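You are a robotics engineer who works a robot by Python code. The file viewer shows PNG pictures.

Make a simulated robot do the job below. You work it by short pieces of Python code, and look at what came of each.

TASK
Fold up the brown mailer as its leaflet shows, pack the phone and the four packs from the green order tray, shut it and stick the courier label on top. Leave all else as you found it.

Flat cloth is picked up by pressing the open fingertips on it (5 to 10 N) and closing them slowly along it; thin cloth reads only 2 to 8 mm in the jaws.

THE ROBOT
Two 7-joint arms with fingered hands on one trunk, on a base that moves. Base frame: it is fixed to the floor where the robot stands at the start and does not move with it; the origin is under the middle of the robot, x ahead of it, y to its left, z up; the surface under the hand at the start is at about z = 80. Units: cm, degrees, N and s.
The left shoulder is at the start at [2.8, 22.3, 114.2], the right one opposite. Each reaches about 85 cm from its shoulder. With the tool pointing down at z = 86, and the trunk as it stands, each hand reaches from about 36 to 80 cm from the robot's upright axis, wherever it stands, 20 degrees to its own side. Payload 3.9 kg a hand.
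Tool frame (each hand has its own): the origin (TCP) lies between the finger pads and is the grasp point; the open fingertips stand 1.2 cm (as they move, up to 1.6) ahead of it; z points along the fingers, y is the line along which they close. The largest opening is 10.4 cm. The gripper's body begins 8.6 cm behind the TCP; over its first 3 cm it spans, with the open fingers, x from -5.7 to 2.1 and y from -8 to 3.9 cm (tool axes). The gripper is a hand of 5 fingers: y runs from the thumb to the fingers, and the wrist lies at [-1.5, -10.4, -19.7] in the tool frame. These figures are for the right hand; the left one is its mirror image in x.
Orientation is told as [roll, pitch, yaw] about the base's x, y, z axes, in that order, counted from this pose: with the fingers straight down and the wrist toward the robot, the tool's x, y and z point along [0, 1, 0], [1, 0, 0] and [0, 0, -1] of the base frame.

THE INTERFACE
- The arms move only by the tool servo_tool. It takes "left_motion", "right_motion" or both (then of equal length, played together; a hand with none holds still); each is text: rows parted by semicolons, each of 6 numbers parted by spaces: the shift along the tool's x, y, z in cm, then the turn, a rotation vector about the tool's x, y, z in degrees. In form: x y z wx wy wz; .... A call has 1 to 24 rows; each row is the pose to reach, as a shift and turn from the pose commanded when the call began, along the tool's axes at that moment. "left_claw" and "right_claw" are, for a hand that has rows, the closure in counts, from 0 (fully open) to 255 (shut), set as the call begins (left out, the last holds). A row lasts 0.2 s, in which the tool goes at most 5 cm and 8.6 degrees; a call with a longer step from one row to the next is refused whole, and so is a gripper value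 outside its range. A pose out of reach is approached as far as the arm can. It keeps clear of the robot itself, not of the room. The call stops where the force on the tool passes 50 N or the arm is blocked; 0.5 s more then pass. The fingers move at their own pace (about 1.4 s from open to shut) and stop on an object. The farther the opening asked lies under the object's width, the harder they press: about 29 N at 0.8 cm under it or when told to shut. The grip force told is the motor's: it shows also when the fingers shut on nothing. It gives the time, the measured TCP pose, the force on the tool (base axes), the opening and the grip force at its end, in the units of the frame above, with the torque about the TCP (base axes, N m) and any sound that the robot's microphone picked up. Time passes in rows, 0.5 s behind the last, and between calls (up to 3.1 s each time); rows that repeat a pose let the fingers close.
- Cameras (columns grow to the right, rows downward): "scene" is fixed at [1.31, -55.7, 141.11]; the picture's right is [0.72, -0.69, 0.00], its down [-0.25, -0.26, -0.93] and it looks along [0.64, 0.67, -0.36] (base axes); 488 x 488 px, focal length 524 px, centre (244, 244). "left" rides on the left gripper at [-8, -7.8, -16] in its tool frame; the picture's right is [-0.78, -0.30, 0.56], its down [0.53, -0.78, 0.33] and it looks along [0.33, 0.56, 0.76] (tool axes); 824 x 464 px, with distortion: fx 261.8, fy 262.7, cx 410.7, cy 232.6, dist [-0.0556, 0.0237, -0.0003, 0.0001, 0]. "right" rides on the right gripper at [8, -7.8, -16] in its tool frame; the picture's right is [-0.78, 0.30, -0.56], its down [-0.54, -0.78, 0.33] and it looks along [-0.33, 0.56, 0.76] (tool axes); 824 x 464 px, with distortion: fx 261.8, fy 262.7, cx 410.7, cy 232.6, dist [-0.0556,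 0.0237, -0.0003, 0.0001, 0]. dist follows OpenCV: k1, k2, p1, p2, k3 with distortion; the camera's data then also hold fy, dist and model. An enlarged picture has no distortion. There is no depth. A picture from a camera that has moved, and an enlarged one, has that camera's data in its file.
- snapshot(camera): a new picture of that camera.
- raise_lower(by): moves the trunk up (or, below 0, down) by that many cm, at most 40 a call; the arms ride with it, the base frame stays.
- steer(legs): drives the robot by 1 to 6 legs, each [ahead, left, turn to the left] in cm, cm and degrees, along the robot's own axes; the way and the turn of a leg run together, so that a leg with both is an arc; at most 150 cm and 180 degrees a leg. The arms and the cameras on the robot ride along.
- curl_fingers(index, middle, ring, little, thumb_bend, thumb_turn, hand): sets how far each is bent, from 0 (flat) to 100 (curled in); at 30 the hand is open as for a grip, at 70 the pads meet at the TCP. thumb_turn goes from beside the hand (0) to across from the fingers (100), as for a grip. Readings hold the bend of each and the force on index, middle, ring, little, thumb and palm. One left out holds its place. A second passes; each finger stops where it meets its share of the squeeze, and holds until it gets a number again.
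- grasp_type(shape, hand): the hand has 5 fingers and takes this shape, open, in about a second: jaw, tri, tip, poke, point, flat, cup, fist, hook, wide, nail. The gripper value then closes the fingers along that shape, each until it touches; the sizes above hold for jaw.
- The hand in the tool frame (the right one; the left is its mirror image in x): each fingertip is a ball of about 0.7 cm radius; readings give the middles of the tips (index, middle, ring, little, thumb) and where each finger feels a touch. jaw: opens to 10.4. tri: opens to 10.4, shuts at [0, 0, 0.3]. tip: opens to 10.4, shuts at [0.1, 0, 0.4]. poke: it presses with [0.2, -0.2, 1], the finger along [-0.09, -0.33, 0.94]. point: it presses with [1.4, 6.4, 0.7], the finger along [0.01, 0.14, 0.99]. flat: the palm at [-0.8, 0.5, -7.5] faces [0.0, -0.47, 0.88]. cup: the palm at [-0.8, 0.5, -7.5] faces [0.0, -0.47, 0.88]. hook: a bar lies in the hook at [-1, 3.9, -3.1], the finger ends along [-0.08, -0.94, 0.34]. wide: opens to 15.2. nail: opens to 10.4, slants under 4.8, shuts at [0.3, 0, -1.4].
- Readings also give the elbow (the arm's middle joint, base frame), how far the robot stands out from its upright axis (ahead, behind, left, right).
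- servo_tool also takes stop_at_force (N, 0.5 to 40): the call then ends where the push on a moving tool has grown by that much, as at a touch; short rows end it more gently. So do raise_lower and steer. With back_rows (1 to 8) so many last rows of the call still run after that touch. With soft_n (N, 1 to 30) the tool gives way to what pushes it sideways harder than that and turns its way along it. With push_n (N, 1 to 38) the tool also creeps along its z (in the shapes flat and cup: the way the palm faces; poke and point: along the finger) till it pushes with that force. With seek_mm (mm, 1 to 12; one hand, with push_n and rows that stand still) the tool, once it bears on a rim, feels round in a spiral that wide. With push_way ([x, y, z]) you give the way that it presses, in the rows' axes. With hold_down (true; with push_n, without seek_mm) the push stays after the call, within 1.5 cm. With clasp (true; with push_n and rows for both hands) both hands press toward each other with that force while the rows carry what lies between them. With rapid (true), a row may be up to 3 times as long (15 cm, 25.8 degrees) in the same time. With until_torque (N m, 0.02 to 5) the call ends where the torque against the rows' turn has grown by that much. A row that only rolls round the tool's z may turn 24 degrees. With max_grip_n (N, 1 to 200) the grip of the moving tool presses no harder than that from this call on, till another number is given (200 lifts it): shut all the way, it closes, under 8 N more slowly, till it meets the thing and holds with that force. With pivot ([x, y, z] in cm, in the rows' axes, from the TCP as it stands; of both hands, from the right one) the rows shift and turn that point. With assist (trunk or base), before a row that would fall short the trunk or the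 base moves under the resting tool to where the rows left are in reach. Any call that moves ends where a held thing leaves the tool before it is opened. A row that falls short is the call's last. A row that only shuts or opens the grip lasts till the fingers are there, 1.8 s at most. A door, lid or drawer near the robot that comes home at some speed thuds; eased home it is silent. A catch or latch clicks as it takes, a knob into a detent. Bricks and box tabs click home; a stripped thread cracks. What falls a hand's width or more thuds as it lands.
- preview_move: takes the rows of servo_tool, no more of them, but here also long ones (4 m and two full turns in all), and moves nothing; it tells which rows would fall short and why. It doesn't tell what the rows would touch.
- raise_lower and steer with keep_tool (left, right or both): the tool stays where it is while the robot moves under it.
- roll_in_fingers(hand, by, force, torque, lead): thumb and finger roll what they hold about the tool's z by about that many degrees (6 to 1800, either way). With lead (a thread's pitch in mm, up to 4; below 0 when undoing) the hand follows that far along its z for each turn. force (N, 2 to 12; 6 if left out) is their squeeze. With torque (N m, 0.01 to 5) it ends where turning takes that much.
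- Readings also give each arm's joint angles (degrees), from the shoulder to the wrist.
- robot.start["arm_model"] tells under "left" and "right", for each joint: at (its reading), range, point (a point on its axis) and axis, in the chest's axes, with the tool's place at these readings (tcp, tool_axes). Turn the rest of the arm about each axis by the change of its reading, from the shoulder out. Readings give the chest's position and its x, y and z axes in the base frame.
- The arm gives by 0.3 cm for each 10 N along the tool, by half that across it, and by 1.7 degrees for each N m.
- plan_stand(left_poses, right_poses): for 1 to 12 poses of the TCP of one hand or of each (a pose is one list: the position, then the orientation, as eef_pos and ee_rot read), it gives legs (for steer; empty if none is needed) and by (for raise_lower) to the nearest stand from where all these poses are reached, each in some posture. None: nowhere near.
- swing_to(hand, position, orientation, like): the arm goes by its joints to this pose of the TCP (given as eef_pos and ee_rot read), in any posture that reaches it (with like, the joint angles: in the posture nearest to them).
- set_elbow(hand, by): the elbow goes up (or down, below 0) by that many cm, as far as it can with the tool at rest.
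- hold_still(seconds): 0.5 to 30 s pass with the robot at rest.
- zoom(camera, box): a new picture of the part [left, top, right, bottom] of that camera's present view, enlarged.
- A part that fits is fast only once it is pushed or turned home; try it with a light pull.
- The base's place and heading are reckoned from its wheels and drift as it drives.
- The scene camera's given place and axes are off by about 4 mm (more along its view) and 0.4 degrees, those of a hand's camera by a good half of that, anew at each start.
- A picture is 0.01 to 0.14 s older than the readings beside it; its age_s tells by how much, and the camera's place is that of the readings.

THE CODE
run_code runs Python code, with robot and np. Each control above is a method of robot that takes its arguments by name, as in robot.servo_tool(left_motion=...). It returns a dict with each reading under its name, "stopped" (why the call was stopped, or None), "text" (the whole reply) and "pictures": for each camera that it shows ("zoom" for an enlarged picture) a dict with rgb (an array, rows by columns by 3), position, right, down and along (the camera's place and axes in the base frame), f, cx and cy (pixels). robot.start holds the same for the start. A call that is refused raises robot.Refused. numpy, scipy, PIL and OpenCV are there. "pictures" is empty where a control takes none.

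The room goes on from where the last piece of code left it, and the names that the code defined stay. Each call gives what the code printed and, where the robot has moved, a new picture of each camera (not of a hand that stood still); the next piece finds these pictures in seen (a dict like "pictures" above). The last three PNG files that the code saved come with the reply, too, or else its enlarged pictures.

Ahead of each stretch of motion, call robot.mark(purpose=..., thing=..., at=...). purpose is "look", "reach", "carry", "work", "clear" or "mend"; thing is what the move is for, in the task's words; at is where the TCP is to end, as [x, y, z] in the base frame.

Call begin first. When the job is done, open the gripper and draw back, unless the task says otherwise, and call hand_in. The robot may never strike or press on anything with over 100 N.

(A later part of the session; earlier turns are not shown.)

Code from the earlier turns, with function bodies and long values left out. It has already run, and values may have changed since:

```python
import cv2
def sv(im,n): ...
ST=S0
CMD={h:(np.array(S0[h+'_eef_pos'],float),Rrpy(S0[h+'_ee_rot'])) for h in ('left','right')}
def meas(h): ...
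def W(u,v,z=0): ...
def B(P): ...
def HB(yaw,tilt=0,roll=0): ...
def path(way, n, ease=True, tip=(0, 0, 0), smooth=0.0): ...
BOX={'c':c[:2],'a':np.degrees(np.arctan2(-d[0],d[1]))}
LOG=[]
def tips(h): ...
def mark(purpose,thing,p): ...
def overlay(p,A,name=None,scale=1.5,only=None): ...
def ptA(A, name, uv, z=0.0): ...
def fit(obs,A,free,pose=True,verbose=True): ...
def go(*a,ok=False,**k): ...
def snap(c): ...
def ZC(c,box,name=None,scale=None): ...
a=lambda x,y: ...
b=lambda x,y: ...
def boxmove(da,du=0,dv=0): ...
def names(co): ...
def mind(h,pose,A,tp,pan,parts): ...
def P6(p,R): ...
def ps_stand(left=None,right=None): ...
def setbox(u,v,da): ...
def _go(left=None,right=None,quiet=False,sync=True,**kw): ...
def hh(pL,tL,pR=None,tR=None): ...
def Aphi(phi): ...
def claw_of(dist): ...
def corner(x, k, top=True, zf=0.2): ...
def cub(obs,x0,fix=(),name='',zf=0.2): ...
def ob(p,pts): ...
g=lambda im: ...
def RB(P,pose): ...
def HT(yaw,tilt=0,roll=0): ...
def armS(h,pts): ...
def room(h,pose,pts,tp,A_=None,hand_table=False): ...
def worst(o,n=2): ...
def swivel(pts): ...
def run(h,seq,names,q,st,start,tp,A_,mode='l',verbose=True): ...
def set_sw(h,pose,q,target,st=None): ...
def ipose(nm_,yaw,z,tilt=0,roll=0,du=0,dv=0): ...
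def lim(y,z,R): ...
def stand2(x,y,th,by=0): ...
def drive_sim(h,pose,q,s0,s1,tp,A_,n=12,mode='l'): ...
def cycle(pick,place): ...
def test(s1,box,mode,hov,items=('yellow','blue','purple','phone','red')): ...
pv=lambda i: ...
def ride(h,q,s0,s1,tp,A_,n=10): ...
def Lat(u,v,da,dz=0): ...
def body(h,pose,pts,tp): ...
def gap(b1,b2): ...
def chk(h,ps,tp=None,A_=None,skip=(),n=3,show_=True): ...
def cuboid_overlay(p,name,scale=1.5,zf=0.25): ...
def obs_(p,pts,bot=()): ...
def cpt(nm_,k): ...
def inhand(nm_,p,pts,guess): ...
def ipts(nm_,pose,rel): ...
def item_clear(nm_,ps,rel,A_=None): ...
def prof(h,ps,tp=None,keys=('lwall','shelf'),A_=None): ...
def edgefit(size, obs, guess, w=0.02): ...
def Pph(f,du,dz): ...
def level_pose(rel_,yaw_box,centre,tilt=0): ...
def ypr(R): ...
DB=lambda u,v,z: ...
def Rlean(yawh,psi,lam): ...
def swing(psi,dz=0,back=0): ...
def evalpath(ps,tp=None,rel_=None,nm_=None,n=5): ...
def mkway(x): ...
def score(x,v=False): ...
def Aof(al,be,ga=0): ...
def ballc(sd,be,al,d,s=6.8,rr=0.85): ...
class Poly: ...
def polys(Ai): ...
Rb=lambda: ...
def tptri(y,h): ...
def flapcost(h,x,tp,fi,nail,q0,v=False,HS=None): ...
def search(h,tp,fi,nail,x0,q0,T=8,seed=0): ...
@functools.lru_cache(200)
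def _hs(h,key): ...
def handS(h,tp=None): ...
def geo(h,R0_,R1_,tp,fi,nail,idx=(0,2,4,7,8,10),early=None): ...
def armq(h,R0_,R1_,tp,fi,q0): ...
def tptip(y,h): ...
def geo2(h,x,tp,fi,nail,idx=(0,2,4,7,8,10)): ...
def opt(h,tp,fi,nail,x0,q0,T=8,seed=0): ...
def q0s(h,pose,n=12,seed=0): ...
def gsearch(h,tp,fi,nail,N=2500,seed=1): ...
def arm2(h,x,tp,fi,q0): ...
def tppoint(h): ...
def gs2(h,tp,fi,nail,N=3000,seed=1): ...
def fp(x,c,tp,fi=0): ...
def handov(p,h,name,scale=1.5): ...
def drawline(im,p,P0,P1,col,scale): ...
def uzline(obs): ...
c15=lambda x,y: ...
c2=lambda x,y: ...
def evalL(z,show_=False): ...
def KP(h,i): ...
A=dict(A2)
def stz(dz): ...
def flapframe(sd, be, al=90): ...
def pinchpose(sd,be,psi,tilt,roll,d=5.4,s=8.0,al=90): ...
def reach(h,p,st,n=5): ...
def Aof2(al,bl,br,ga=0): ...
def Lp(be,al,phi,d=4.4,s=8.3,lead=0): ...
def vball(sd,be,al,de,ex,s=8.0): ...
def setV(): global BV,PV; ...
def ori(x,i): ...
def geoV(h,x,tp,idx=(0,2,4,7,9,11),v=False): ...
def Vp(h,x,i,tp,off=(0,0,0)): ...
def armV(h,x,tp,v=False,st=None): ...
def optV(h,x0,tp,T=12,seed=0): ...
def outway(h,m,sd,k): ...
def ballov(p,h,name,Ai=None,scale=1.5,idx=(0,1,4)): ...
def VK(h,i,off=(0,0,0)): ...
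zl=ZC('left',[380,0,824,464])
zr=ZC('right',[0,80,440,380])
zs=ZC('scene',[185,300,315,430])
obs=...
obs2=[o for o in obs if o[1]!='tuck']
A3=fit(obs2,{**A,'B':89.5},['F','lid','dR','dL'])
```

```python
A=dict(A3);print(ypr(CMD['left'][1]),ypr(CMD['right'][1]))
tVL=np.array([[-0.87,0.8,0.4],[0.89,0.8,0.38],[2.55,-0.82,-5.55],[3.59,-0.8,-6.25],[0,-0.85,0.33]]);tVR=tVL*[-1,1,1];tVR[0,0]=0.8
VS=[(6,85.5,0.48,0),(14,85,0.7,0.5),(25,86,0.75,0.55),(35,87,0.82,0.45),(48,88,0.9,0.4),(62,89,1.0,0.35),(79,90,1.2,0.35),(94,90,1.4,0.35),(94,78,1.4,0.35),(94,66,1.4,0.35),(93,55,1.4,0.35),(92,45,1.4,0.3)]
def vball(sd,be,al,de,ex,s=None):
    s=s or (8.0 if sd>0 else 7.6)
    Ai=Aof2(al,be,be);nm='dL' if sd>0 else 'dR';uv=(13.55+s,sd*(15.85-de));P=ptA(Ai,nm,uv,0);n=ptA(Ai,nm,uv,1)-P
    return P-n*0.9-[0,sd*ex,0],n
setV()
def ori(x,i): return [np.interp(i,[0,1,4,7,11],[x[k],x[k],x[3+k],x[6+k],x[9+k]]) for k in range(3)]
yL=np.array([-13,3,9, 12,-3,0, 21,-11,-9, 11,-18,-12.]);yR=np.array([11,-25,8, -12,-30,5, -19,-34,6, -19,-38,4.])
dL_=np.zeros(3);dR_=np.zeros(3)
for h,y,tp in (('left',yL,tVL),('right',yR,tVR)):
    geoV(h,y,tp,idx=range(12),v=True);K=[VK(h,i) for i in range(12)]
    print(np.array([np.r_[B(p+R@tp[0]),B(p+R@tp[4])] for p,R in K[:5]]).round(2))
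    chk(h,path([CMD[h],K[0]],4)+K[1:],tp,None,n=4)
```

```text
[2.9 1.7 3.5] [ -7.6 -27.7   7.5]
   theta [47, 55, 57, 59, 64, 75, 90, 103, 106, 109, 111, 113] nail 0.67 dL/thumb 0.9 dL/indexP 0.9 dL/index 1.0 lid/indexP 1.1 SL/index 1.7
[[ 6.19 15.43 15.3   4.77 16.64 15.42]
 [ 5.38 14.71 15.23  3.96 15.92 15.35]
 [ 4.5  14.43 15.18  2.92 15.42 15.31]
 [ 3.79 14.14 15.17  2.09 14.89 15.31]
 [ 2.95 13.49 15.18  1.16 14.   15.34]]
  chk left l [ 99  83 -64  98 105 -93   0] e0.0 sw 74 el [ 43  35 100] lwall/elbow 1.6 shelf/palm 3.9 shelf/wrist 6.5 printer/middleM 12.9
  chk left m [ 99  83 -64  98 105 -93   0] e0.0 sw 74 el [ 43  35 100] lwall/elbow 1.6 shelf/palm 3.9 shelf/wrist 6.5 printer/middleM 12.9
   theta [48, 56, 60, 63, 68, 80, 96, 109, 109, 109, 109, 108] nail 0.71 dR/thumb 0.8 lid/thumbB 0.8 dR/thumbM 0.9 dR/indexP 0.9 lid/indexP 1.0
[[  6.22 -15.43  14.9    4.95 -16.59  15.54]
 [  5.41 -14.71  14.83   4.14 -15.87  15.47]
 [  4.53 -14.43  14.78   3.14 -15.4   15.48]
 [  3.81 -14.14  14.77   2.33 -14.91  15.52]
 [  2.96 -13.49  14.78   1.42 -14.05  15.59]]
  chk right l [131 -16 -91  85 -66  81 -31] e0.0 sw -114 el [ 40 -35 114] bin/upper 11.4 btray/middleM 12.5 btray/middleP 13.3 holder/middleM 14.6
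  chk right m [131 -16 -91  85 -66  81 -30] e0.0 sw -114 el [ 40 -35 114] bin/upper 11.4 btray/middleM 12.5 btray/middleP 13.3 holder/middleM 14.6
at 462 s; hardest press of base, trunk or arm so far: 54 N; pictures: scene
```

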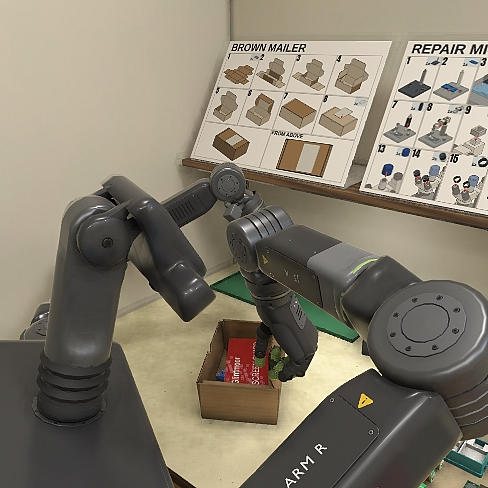

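```python
def seq(h,items):
    tp=tVL if h=='left' else tVR;cur=CMD[h];out=[]
    for K,n in items: out+=path([cur,K],n,ease=False,tip=tp[0]);cur=K
    return out
fL=seq('left',[(VK('left',0),4),(VK('left',1),3),(VK('left',2),3)]);fR=seq('right',[(VK('right',0),4),(VK('right',1),3),(VK('right',2),3)])
fL+=[fL[-1]]*2;fR+=[fR[-1]]*2
okL,cL=chk('left',fL,tVL,None,n=3);okR,cR=chk('right',fR,tVR,None,n=3);assert okL and okR and min(cL,cR)>1.5
mark('work','dust flaps of the mailer lid',fL[-1][0])
r=go(left=fL,right=fR,left_claw=249,right_claw=249,stop_at_force=16)
def rep(r):
    print(ST['left_fingertips'],ST['right_fingertips']);print(B(tips('left'))[[0,4]].round(2),B(tips('right'))[[0,4]].round(2),r.get('left_touch'),r.get('right_touch'))
    print('mean F box',(Rb().T@np.array(r.get('left_mean force',r['left_contact_force']))).round(2),(Rb().T@np.array(r.get('right_mean force',r['right_contact_force']))).round(2))
rep(r);An=Aof2(86,25,25)
zl=ZC('left',[360,130,640,330]);zr=ZC('right',[220,170,440,330])
ballov(zl,'left','a.png',An);ballov(zr,'right','b.png',An);overlay(ZC('scene',[180,280,350,450]),An,'c.png',2)
```

```text
chk left l [102  78 -59  95  99 -81 -20] e0.0 sw 68 el [ 46  33 101] lwall/elbow 3.3 shelf/palm 3.9 printer/middleM 12.9
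  chk left m [102  78 -59  95  99 -81 -20] e0.0 sw 68 el [ 46  33 101] lwall/elbow 3.3 shelf/palm 3.9 printer/middleM 12.9
  chk right l [136  -4 -88  92 -71  89 -54] e0.0 sw -114 el [ 37 -41 117] bin/upper 11.4 btray/middleM 12.5 holder/middleM 14.6
  chk right m [136  -4 -88  92 -71  89 -54] e0.0 sw -114 el [ 37 -41 117] bin/upper 11.4 btray/middleM 12.5 holder/middleM 14.6
  [left resynced; off by [ 1.74 -0.8   0.21]]
  [right resynced; off by [ 0.2  -1.84  0.1 ]]
t 463.4 stopped=stopped in row 6 (left hand): the held thing left the tool; the commanded pose is now the measured one
 L box[ 5.46 16.2  15.86] rot[9.1, -3.0, -65.4] F[0.8, -0.3, 0.6] T[0.01, -0.01, 0.02] open 0.11 grip 0.0 ff[0.1, 0.0, 0.0, 0.0, 0.6, 0.0]
    q[101  76 -58  90 102 -80 -30] elbow[46.69, 32.17, 100.62]
 R box[  5.62 -16.31  15.49] rot[9.2, 24.5, -37.3] F[-1.8, -0.7, -0.3] T[-0.01, -0.01, -0.01] open 0.34 grip 5.1 ff[1.3, 0.1, 0.0, 0.0, 2.8, 0.0]
    q[135   0 -87  96 -74  88 -62] elbow[36.86, -43.04, 116.83]
 extra {'left_touch': [None, None, None, None, [-0.46, -0.86, 0.06]], 'right_touch': [[0.87, 0.13, 0.52], None, None, None, [0.11, -0.2, 0.2]], "left joints allow a turn about the tool's z of": [110.0, -200.0], "right joints allow a turn about the tool's z of": [50.0, -100.0], 'hardest press of base, trunk or arm so far': '54 N', 'stops so far': 1, 'stopped in row 6 (left hand)': 'the held thing left the tool; the commanded pose is now the measured one'}
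[[-0.9, 0.92, 0.44], [0.87, 0.82, 0.38], [2.47, -0.73, -5.66], [3.59, -0.8, -6.25], [-0.01, -1.08, 0.45]] [[0.73, 0.75, 0.27], [-0.87, 0.43, 0.24], [-2.52, -0.54, -6.42], [-3.72, -0.58, -6.83], [-0.05, -0.45, -0.01]]
[[ 6.2  15.18 15.33]
 [ 4.45 16.5  15.36]] [[  6.02 -15.41  15.04]
 [  5.24 -16.46  15.68]] [None, None, None, None, [-0.46, -0.86, 0.06]] [[0.87, 0.13, 0.52], None, None, None, [0.11, -0.2, 0.2]]
mean F box [0.73 0.45 0.6 ] [-0.55 -1.85 -0.3 ]
at 463 s; hardest press of base, trunk or arm so far: 54 N; pictures: scene, right, left, a.png, b.png, c.png
```

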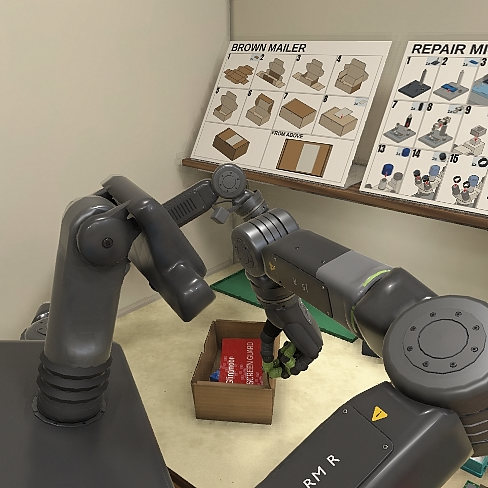

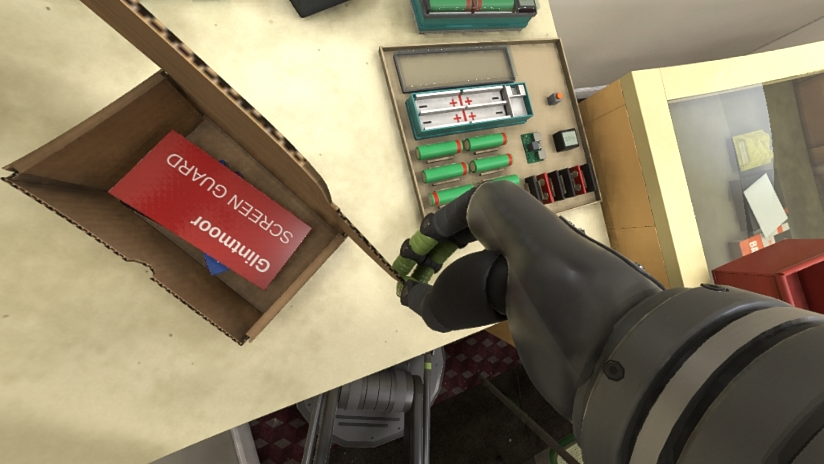

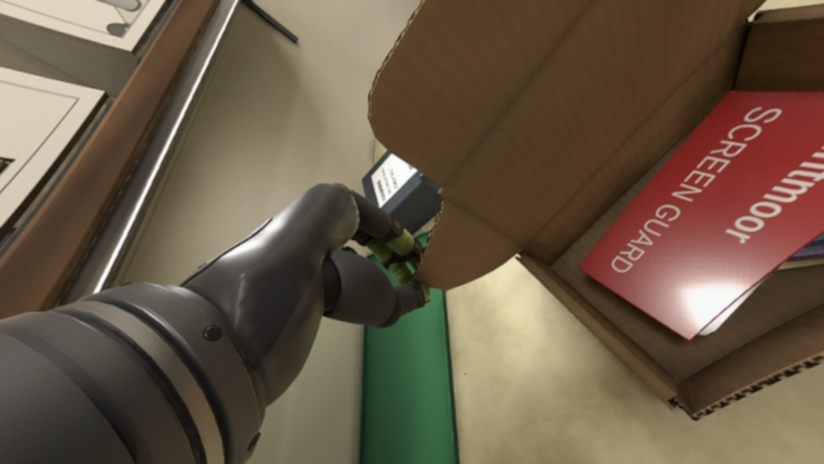

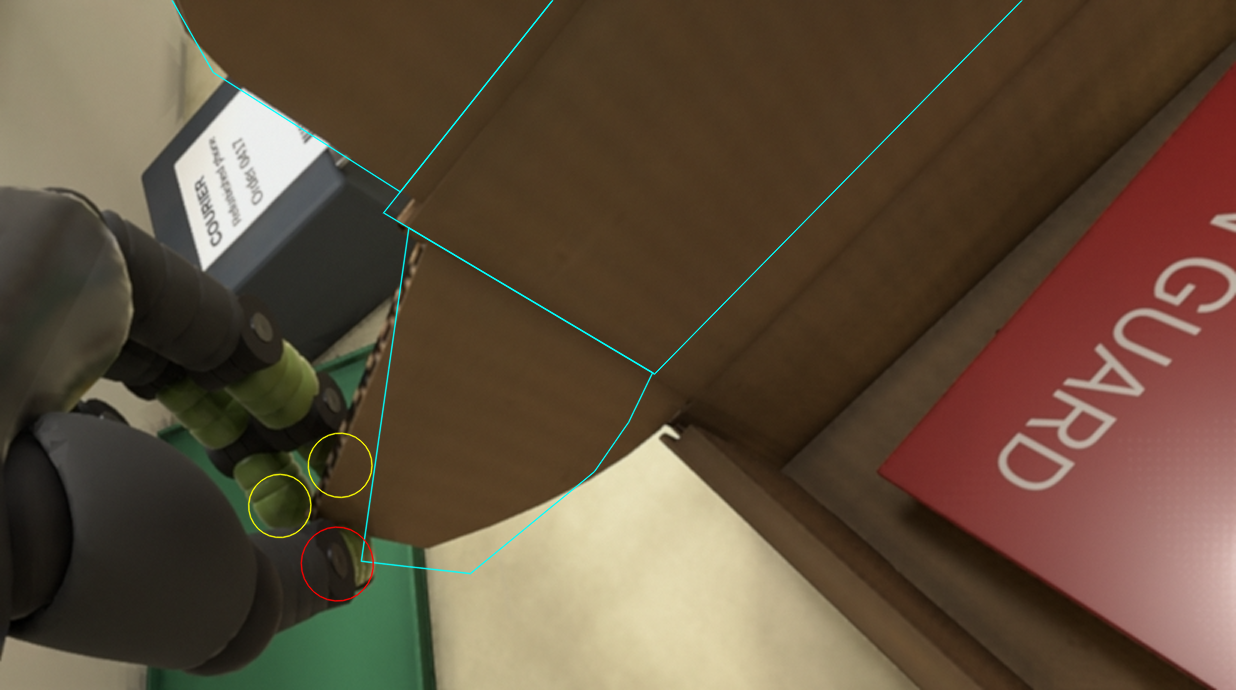

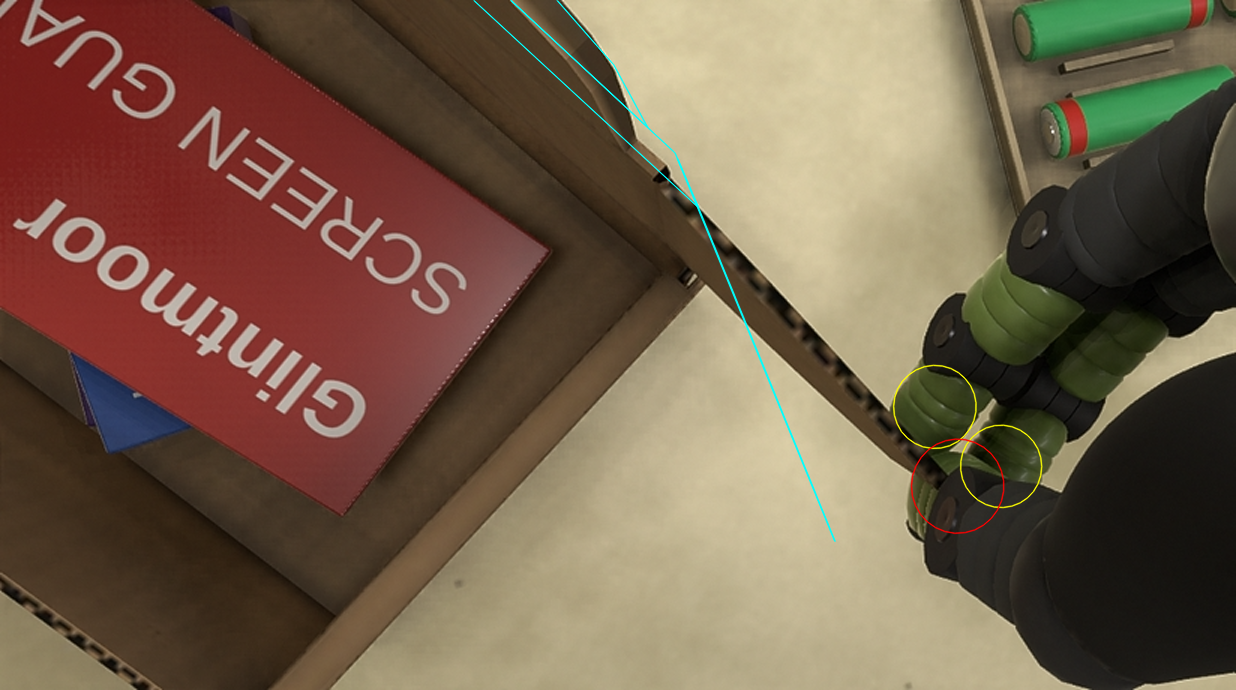

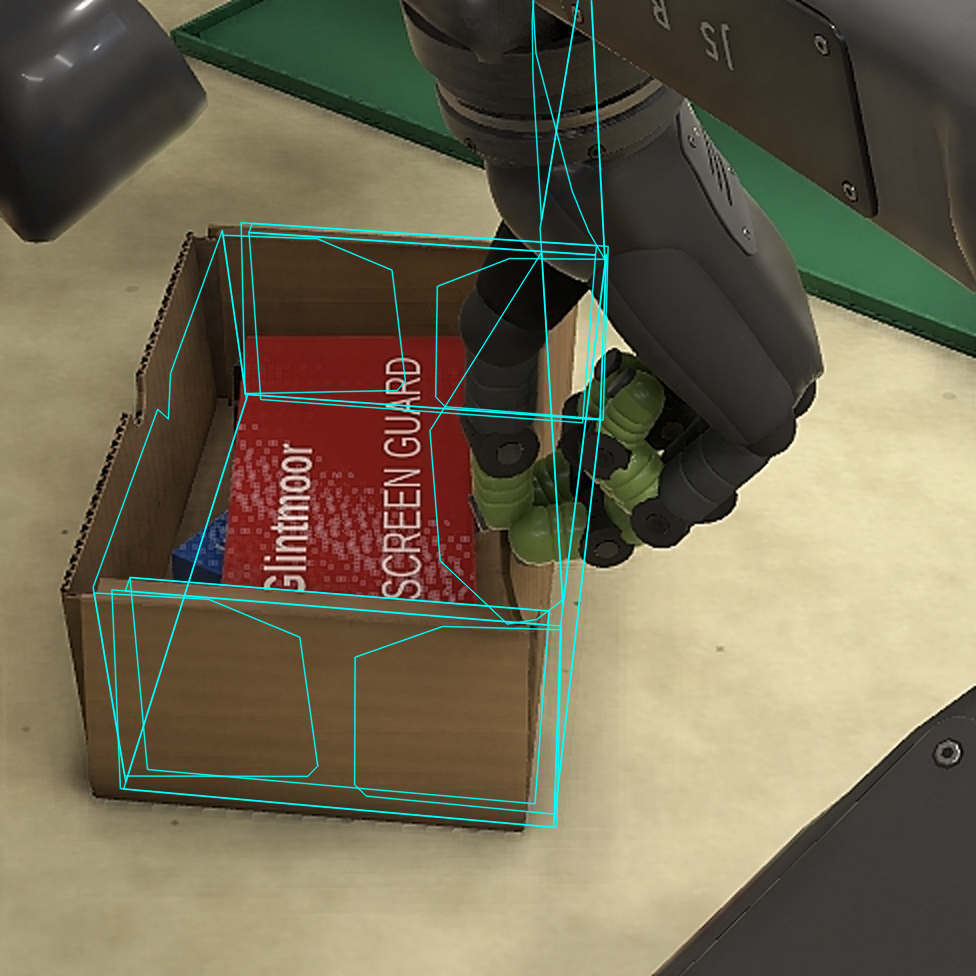

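```python
zl=snap('left');zr=ZC('right',[0,60,440,360]);zs=ZC('scene',[180,300,310,430]);zl2=ZC('left',[380,170,560,320])
for p,n,s in ((zl,'a.png',1.5),(zr,'b.png',1.5),(zs,'c.png',2)): sv(cv2.resize(np.ascontiguousarray(p['rgb']),None,fx=s,fy=s,interpolation=cv2.INTER_CUBIC),n)
print(r['text'])
```

```text
t: 463.4
left_eef_pos: [75.72, 8.98, 95.86]
left_ee_rot: [9.1, -3.0, -65.4]
left_contact_force: [0.8, -0.3, 0.6]
left_wrist_torque: [0.01, -0.01, 0.02]
left_opening: 0.11
left_grip_force: 0.0
left_shape: tri
left_bend: [68.0, 70.0, 95.0, 96.0, 70.0, 100.0]
left_finger forces: [0.1, 0.0, 0.0, 0.0, 0.6, 0.0]
left_fingertips: [[-0.9, 0.92, 0.44], [0.87, 0.82, 0.38], [2.47, -0.73, -5.66], [3.59, -0.8, -6.25], [-0.01, -1.08, 0.45]]
left_touch: [-, -, -, -, [-0.46, -0.86, 0.06]]
left_joint angles: [100.9, 75.6, -57.7, 90.3, 101.6, -80.2, -30.5]
left_elbow: [46.69, 32.17, 100.62]
right_eef_pos: [50.17, -11.11, 95.49]
right_ee_rot: [9.2, 24.5, -37.3]
right_contact_force: [-1.8, -0.7, -0.3]
right_wrist_torque: [-0.01, -0.01, -0.01]
right_opening: 0.34
right_grip_force: 5.1
right_shape: tri
right_bend: [70.0, 71.0, 100.0, 100.0, 69.0, 100.0]
right_finger forces: [1.3, 0.1, 0.0, 0.0, 2.8, 0.0]
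right_fingertips: [[0.73, 0.75, 0.27], [-0.87, 0.43, 0.24], [-2.52, -0.54, -6.42], [-3.72, -0.58, -6.83], [-0.05, -0.45, -0.01]]
right_touch: [[0.87, 0.13, 0.52], -, -, -, [0.11, -0.2, 0.2]]
right_joint angles: [134.8, -0.5, -86.7, 96.1, -73.7, 87.7, -61.6]
right_elbow: [36.86, -43.04, 116.83]
left joints allow a turn about the tool's z of: [110.0, -200.0]
right joints allow a turn about the tool's z of: [50.0, -100.0]
trunk travel left (down, up): [-13.0, 26.2]
robot x, y, heading: [10.91, -11.38, -21.2]
stands out: [58.0, 43.8, 60.1, 27.6]
chest position: [14.72, -12.83, 100.75]
chest axes: [[0.9044, -0.3512, -0.2423], [0.3615, 0.9324, -0.0022], [0.2267, -0.0856, 0.9702]]
hardest press of base, trunk or arm so far: 54 N
stops so far: 1
stopped in row 6 (left hand): the held thing left the tool; the commanded pose is now the measured one
at 463 s; hardest press of base, trunk or arm so far: 54 N; pictures: a.png, b.png, c.png
```

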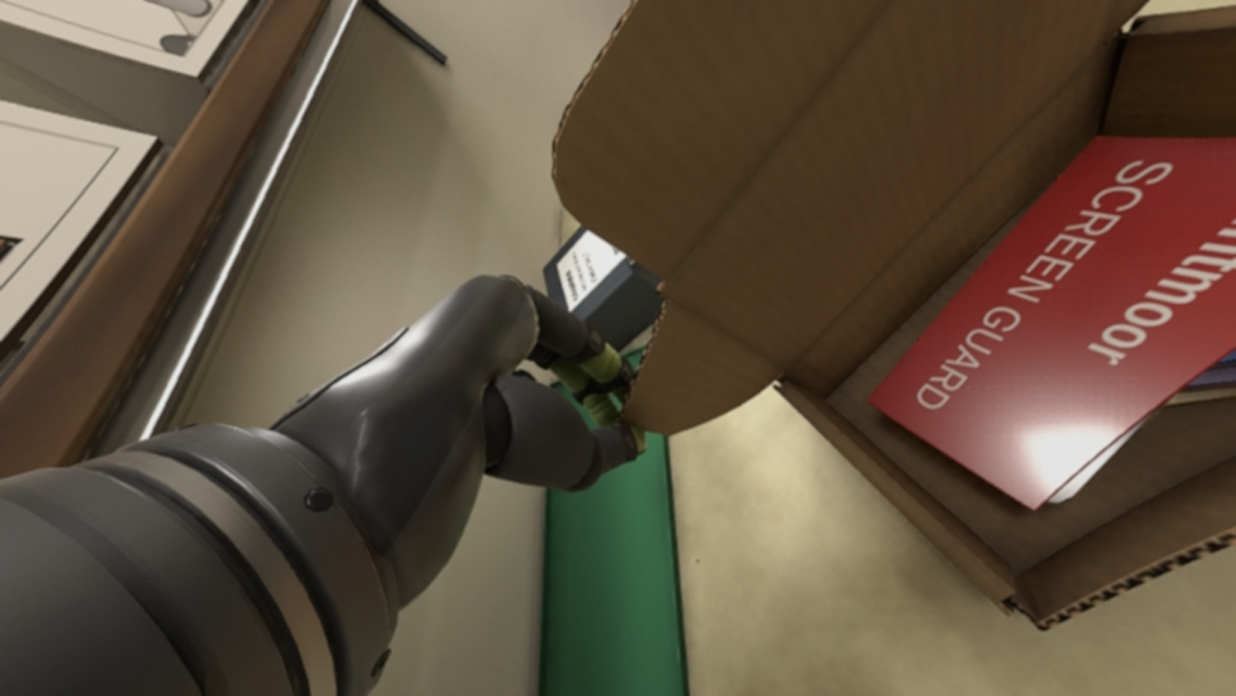

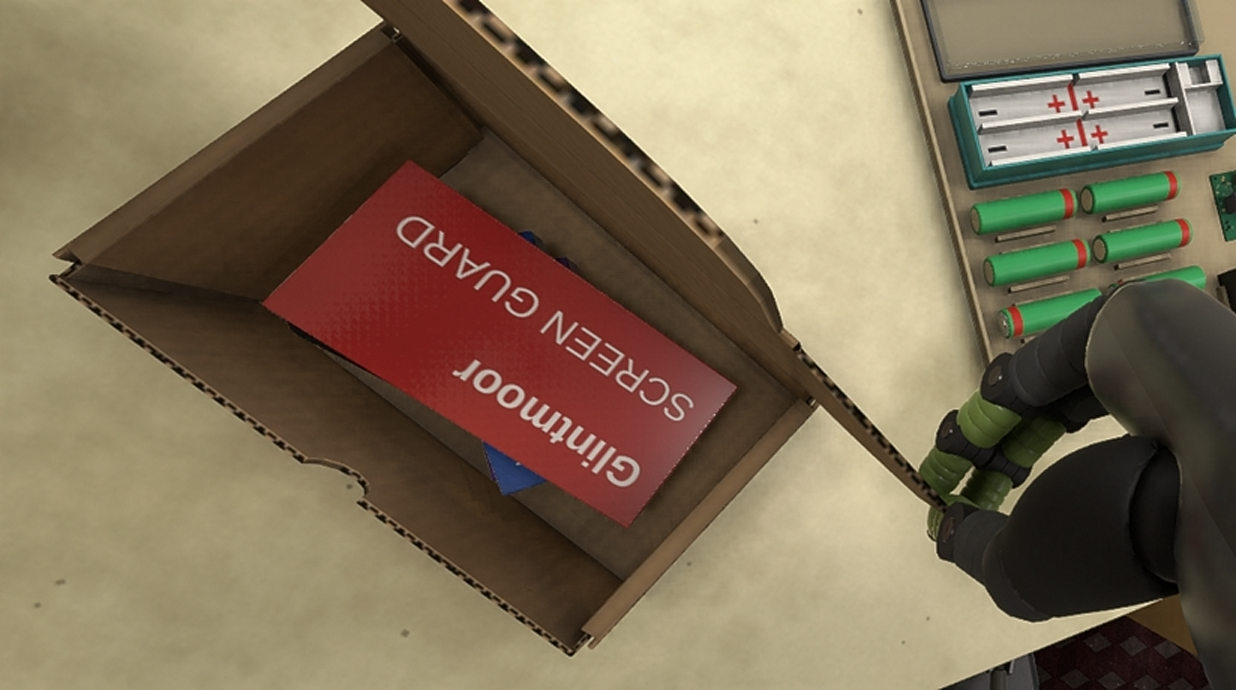

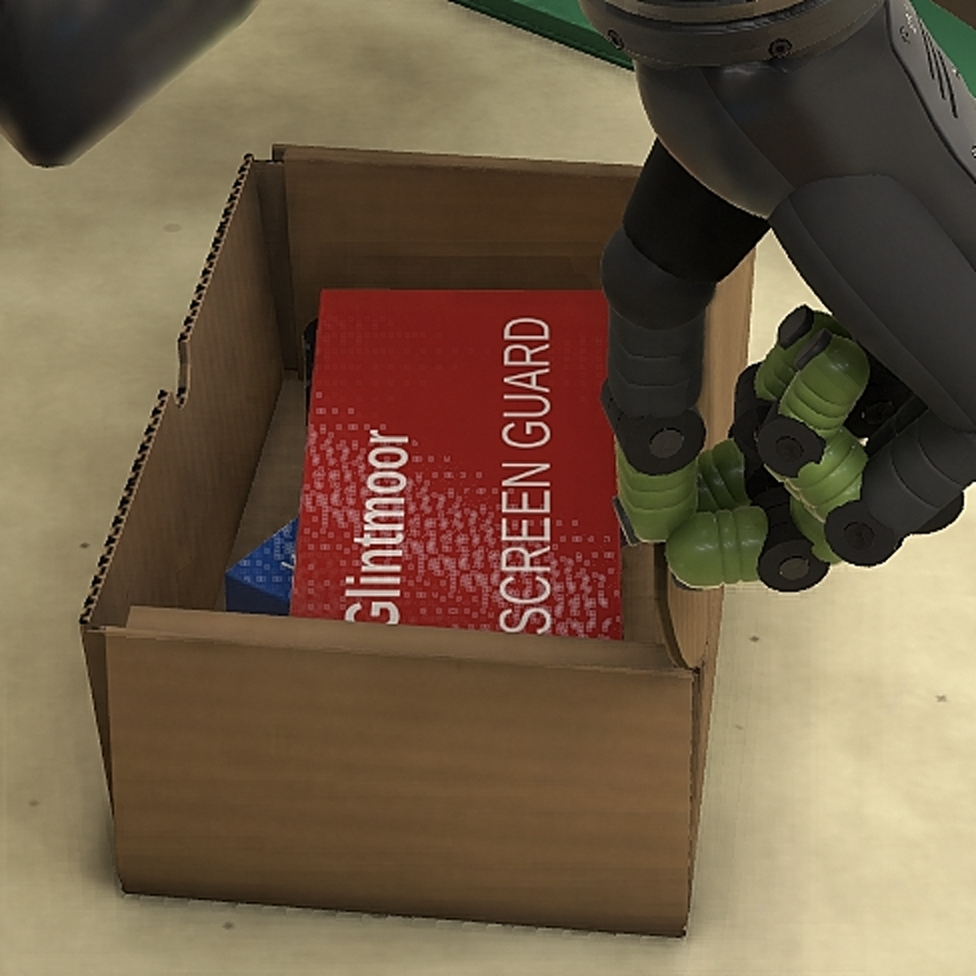

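```python
obs=[(zl,'F',(-13.45,10.5),a(1043,624)),(zl,'SL',(6.55,17.95),a(776,384)),(zl,'SL',(-6.55,17.95),a(1007,606)),
(zl,'dL',(18.95,15.85),a(669,435)),(zl,'dL',(25.15,9.72),a(666,304)),(zl,'lid',(25.9,9.72),a(659,294)),
(zr,'F',(-13.45,-10.5),a(571,651)),(zr,'F',(-13.45,10.5),a(53,277)),(zr,'F',(-13.45,1.07),a(303,458)),(zr,'F',(-13.45,-1.07),a(361,499)),(zr,'SR',(-6.55,-17.95),a(592,645)),(zr,'SL',(-6.55,17.95),a(57,256)),(zr,'SL',(6.55,17.95),a(387,25)),
(zr,'dR',(25.15,-9.72),a(798,355)),(zr,'lid',(25.9,-9.72),a(793,349)),(zr,'dR',(23,-15.85),a(938,506)),
(zs,'SR',(-6.55,-10.8),b(123,888)),(zs,'SR',(6.55,-10.8),b(684,931)),(zs,'SR',(-6.55,-17.95),b(105,629)),(zs,'SR',(6.55,-17.95),b(693,673)),(zs,'F',(-13.45,10.5),b(251,157)),(zs,'F',(-13.45,-10.5),b(87,623))]
A4=fit(obs,{**A,'B':89.5},['F','lid','dR','dL'])
zr2=ZC('right',[345,240,435,310])
ballov(zl2,'left','a.png',A4);ballov(zr2,'right','b.png',A4)
print(B(tips('left'))[[0,1,4]].round(2),B(tips('right'))[[0,1,4]].round(2))
for sd,nm in((1,'dL'),(-1,'dR')): print(nm,ptA(A4,nm,(13.55+8,sd*15.85)).round(2))
for h in ('left','right'):
    p,R=meas(h);print(h,ypr(R),[B(p+R@np.array(t)).round(2) for t in ST[h+'_touch'] if t])
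```

```text
box at [ 7.02 -9.38] turn -56.4 {'F': np.float64(83.6), 'lid': np.float64(1.8), 'dR': np.float64(4.5), 'dL': np.float64(2.3)} res [0.35 0.25 0.53 0.01 0.27 0.05 0.16 0.23 0.32 0.15 0.11 0.27 0.54 0.09
 0.06 0.26 0.23 0.04 0.12 0.16 0.34 0.29]
[[ 7.57 15.25 15.33]
 [ 7.89 16.96 15.67]
 [ 5.85 16.59 15.36]] [[  6.88 -15.34  15.04]
 [  6.89 -16.97  14.97]
 [  6.08 -16.37  15.68]]
dL [ 6.08 15.84 15.29]
dR [  5.85 -15.83  15.29]
left [-13.8   3.    9.1] [array([ 5.92, 16.05, 15.68])]
right [ 10.  -24.8   8.4] [array([  6.2 , -15.32,  15.1 ]), array([  6.18, -16.15,  15.41])]
at 463 s; hardest press of base, trunk or arm so far: 54 N; pictures: a.png, b.png
```

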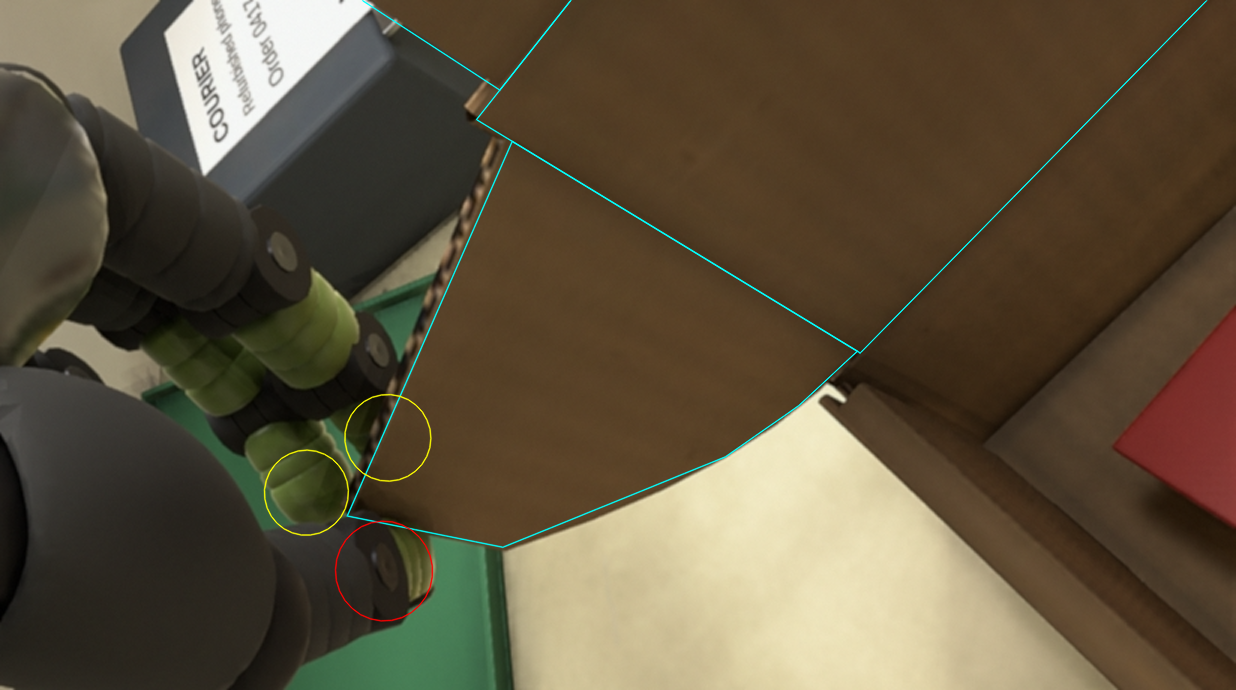

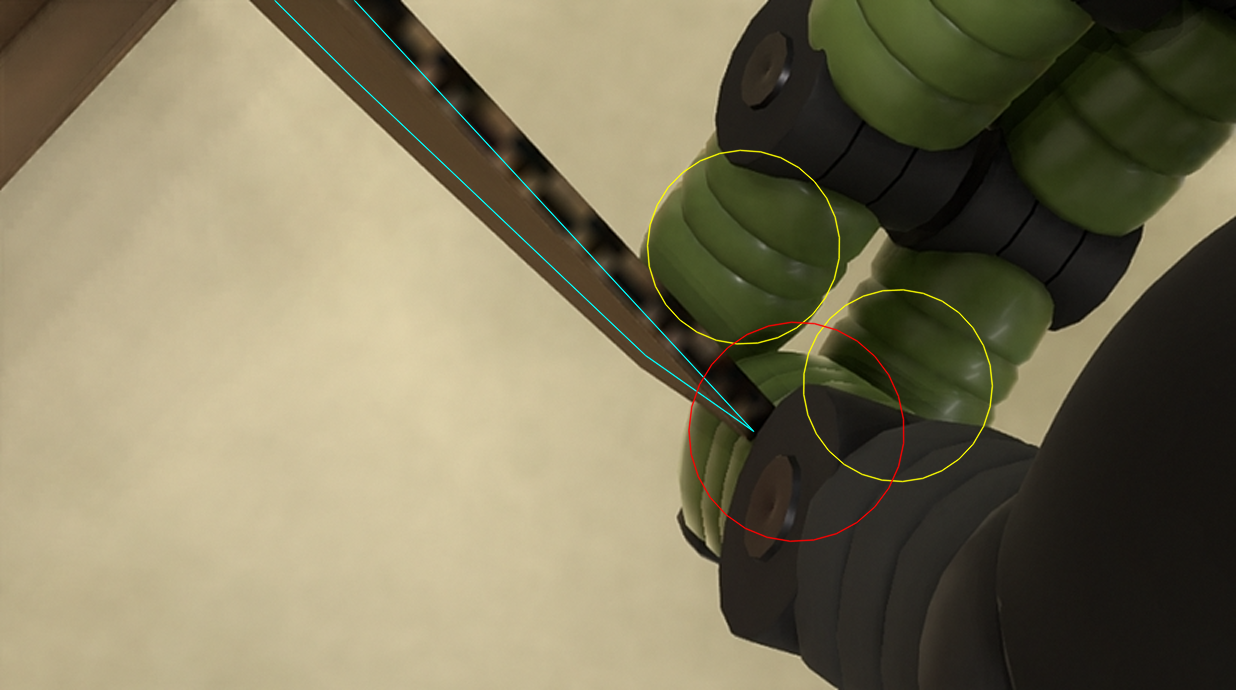

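```python
A=dict(A4)
tVL=np.array([[-0.88,0.95,0.42],[0.89,0.95,0.38],[2.5,-0.8,-5.6],[3.59,-0.8,-6.25],[0,-1.02,0.38]]);tVR=tVL*[-1,1,1];tVR[0,0]=0.8
def TK(h,x,c):
    tp=tVL if h=='left' else tVR;R=HB(*x);return (W(*c)-R@tp[4],R)
def seqT(h,items):
    tp=tVL if h=='left' else tVR;cur=CMD[h];out=[]
    for K,n in items: out+=path([cur,K],n,ease=False,tip=tp[4]);cur=K
    return out
print(B(CMD['left'][0]+CMD['left'][1]@tVL[4]),B(CMD['right'][0]+CMD['right'][1]@tVR[4]))
fL=seqT('left',[(TK('left',(-13,3,9),(5.3,16.15,15.35)),3),(TK('left',(-9,2,8),(4.55,15.9,15.33)),2),(TK('left',(-4,1,6),(3.7,15.6,15.3)),3)])
fR=seqT('right',[(TK('right',(10,-25,8),(5.35,-16.12,15.65)),3),(TK('right',(7,-26,8),(4.75,-15.9,15.62)),2),(TK('right',(2,-27,7),(3.9,-15.6,15.6)),3)])
fL+=[fL[-1]]*2;fR+=[fR[-1]]*2
okL,cL=chk('left',fL,tVL,None,n=3);okR,cR=chk('right',fR,tVR,None,n=3);assert okL and okR and min(cL,cR)>1.5
mark('work','dust flaps of the mailer lid',fL[-1][0])
r=go(left=fL,right=fR,left_claw=242,right_claw=242,stop_at_force=16)
rep(r);An=Aof2(89,27,27)
zl=ZC('left',[360,130,640,330]);zr=ZC('right',[220,170,440,330])
ballov(zl,'left','a.png',An);ballov(zr,'right','b.png',An);overlay(ZC('scene',[180,280,350,450]),An,'c.png',2)
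```

```text
[ 5.90011843 16.5773983  15.4319143 ] [  5.39518329 -16.42726103  15.57164991]
  chk left l [101  79 -58  95  98 -81 -18] e0.0 sw 68 el [ 45  33 100] lwall/elbow 3.1 shelf/palm 4.2 printer/middleM 12.9
  chk left m [101  79 -58  95  98 -81 -18] e0.0 sw 68 el [ 45  33 100] lwall/elbow 3.0 shelf/palm 4.2 printer/middleM 12.9
  chk right l [136  -4 -87  93 -71  89 -54] e0.0 sw -113 el [ 37 -41 117] bin/upper 11.5 btray/middleM 12.5 holder/middleM 14.8
  chk right m [136  -4 -87  93 -71  89 -54] e0.0 sw -113 el [ 37 -41 117] bin/upper 11.5 btray/middleM 12.5 holder/middleM 14.8
  [left off [ 0.01 -0.04 -0.01] 0.2 deg]
  [right off [ 0.04 -0.01 -0.01] 0.3 deg]
t 465.8 stopped=None
 L box[ 4.74 15.47 15.69] rot[6.1, -1.1, -55.3] F[-0.5, -0.2, 0.3] T[0.0, -0.03, -0.02] open 0.49 grip 0.0 ff[0.7, 0.1, 0.0, 0.0, 0.1, 0.0]
    q[101  79 -58  96  98 -82 -18] elbow[45.03, 33.32, 100.54]
 R box[  5.01 -15.52  15.47] rot[8.0, 26.8, -45.3] F[-0.1, -1.2, 0.5] T[0.05, -0.02, -0.02] open 0.55 grip 0.1 ff[1.7, 0.0, 0.0, 0.0, 0.8, 0.1]
    q[136  -4 -87  93 -71  89 -54] elbow[37.1, -41.21, 117.21]
 extra {'left_mean force': [0.85, -0.39, 0.39], 'left_touch': [[-0.97, 0.28, 0.47], None, None, None, None], 'right_mean force': [0.01, -0.87, 0.59], 'right_touch': [[0.98, 0.53, 0.74], None, None, None, [0.37, -0.81, -0.93]], "left joints allow a turn about the tool's z of": [100.0, -180.0], "right joints allow a turn about the tool's z of": [40.0, -110.0], 'hardest press of base, trunk or arm so far': '54 N', 'stops so far': 1}
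[[-0.9, 0.92, 0.44], [0.91, 1.0, 0.47], [2.47, -0.73, -5.66], [3.59, -0.8, -6.25], [-0.05, -1.11, 0.34]] [[0.86, 0.97, 0.43], [-0.86, 0.87, 0.34], [-2.52, -0.58, -5.63], [-3.6, -0.82, -6.24], [-0.03, -1.09, 0.23]]
[[ 5.61 14.56 15.17]
 [ 3.64 15.54 15.33]] [[  5.65 -14.54  14.76]
 [  3.94 -15.63  15.75]] [[-0.97, 0.28, 0.47], None, None, None, None] [[0.98, 0.53, 0.74], None, None, None, [0.37, -0.81, -0.93]]
mean F box [0.84 0.42 0.39] [ 0.68 -0.54  0.59]
at 466 s; hardest press of base, trunk or arm so far: 54 N; pictures: scene, right, left, a.png, b.png, c.png
```

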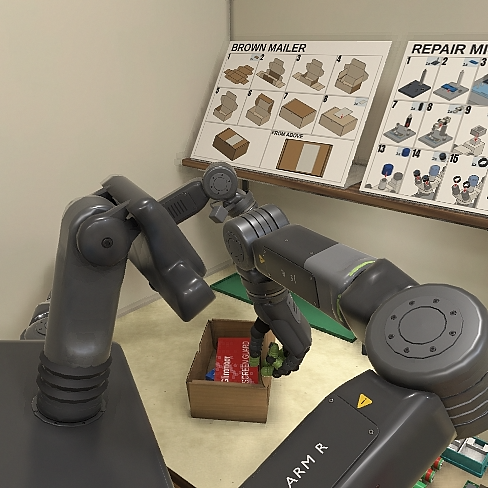

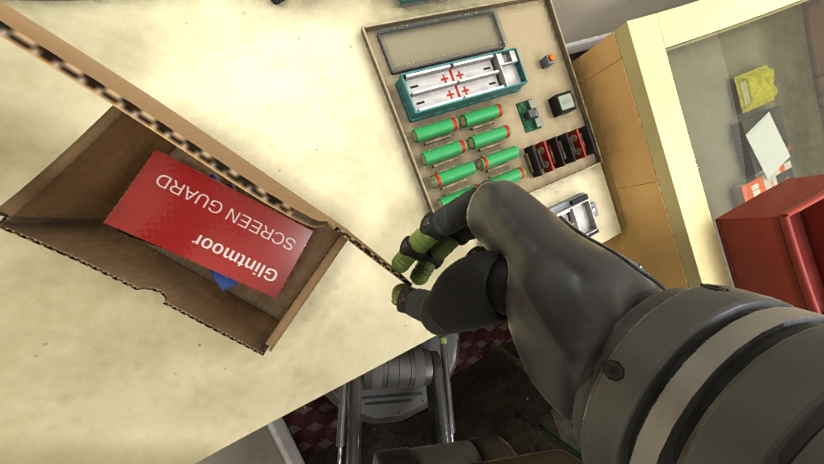

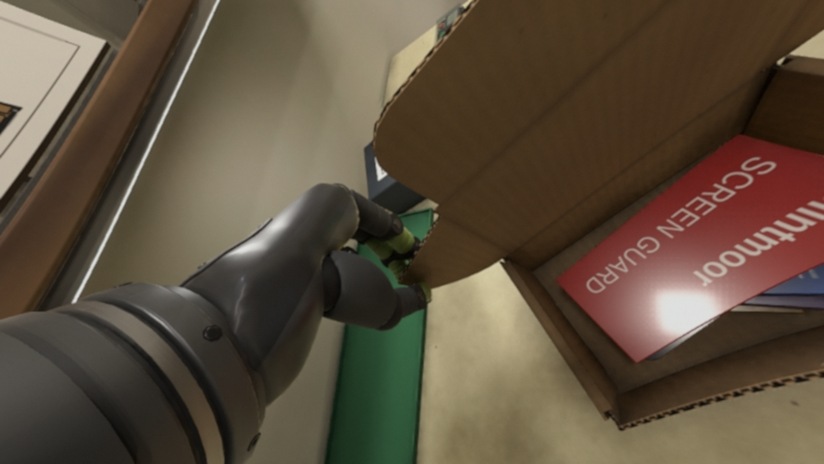

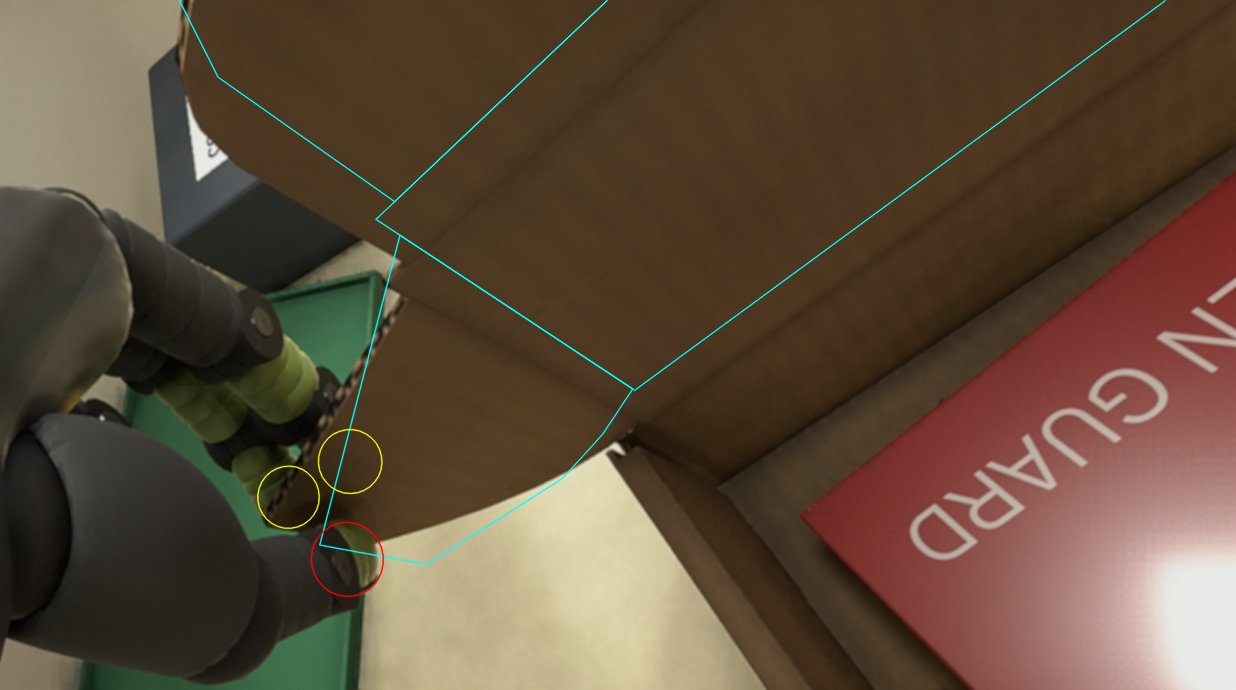

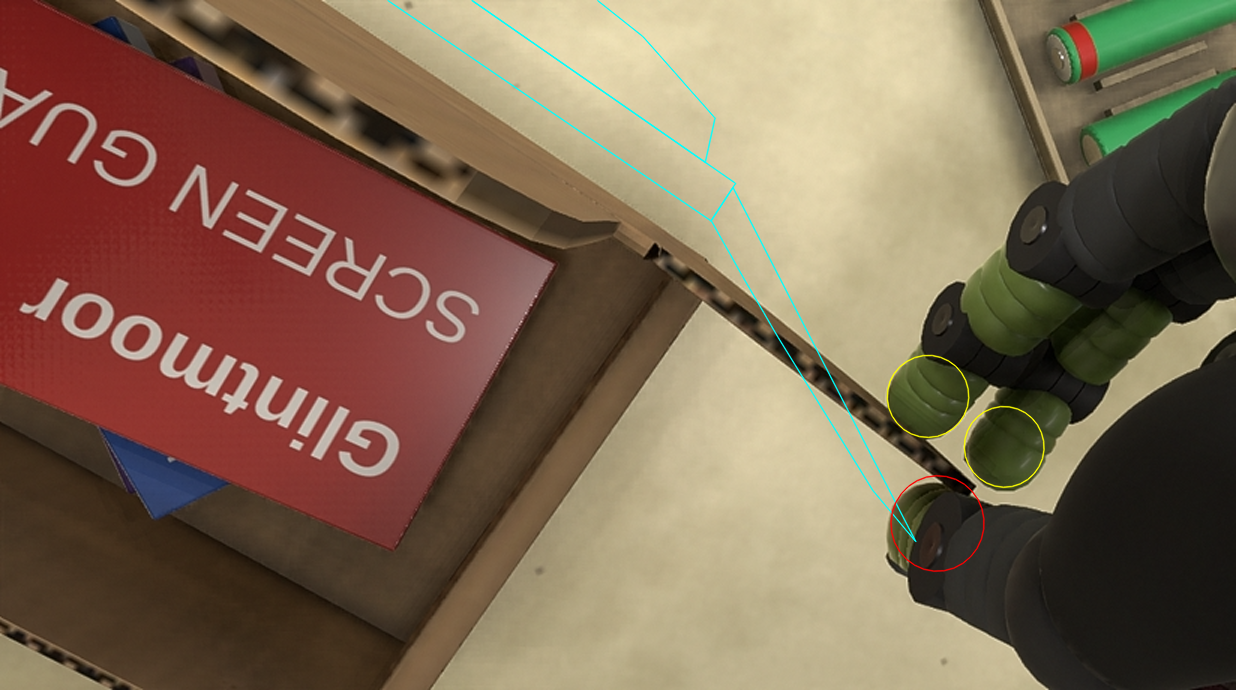

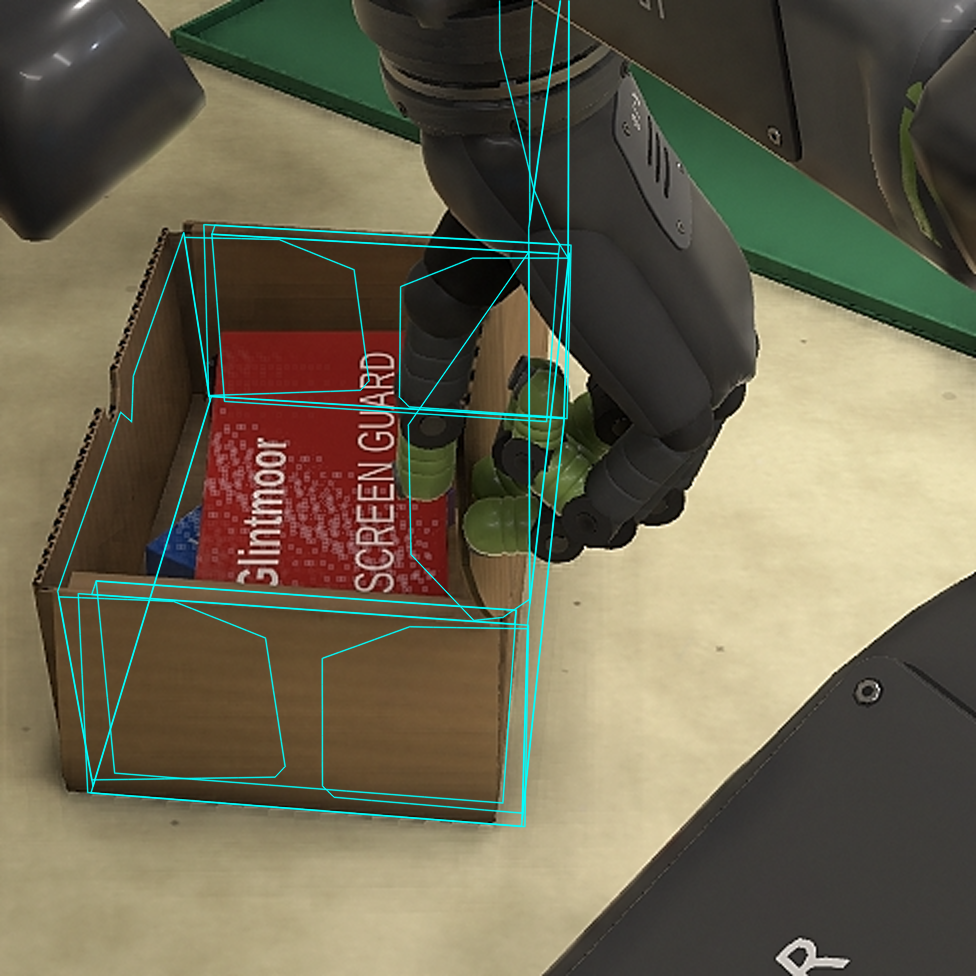

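```python
zl=snap('left');zr=ZC('right',[0,60,440,360]);zs=ZC('scene',[175,300,305,430])
for p,n,s in ((zl,'a.png',1.5),(zr,'b.png',1.5),(zs,'c.png',2)): sv(cv2.resize(np.ascontiguousarray(p['rgb']),None,fx=s,fy=s,interpolation=cv2.INTER_CUBIC),n)
```

```text
at 466 s; hardest press of base, trunk or arm so far: 54 N; pictures: a.png, b.png, c.png
```

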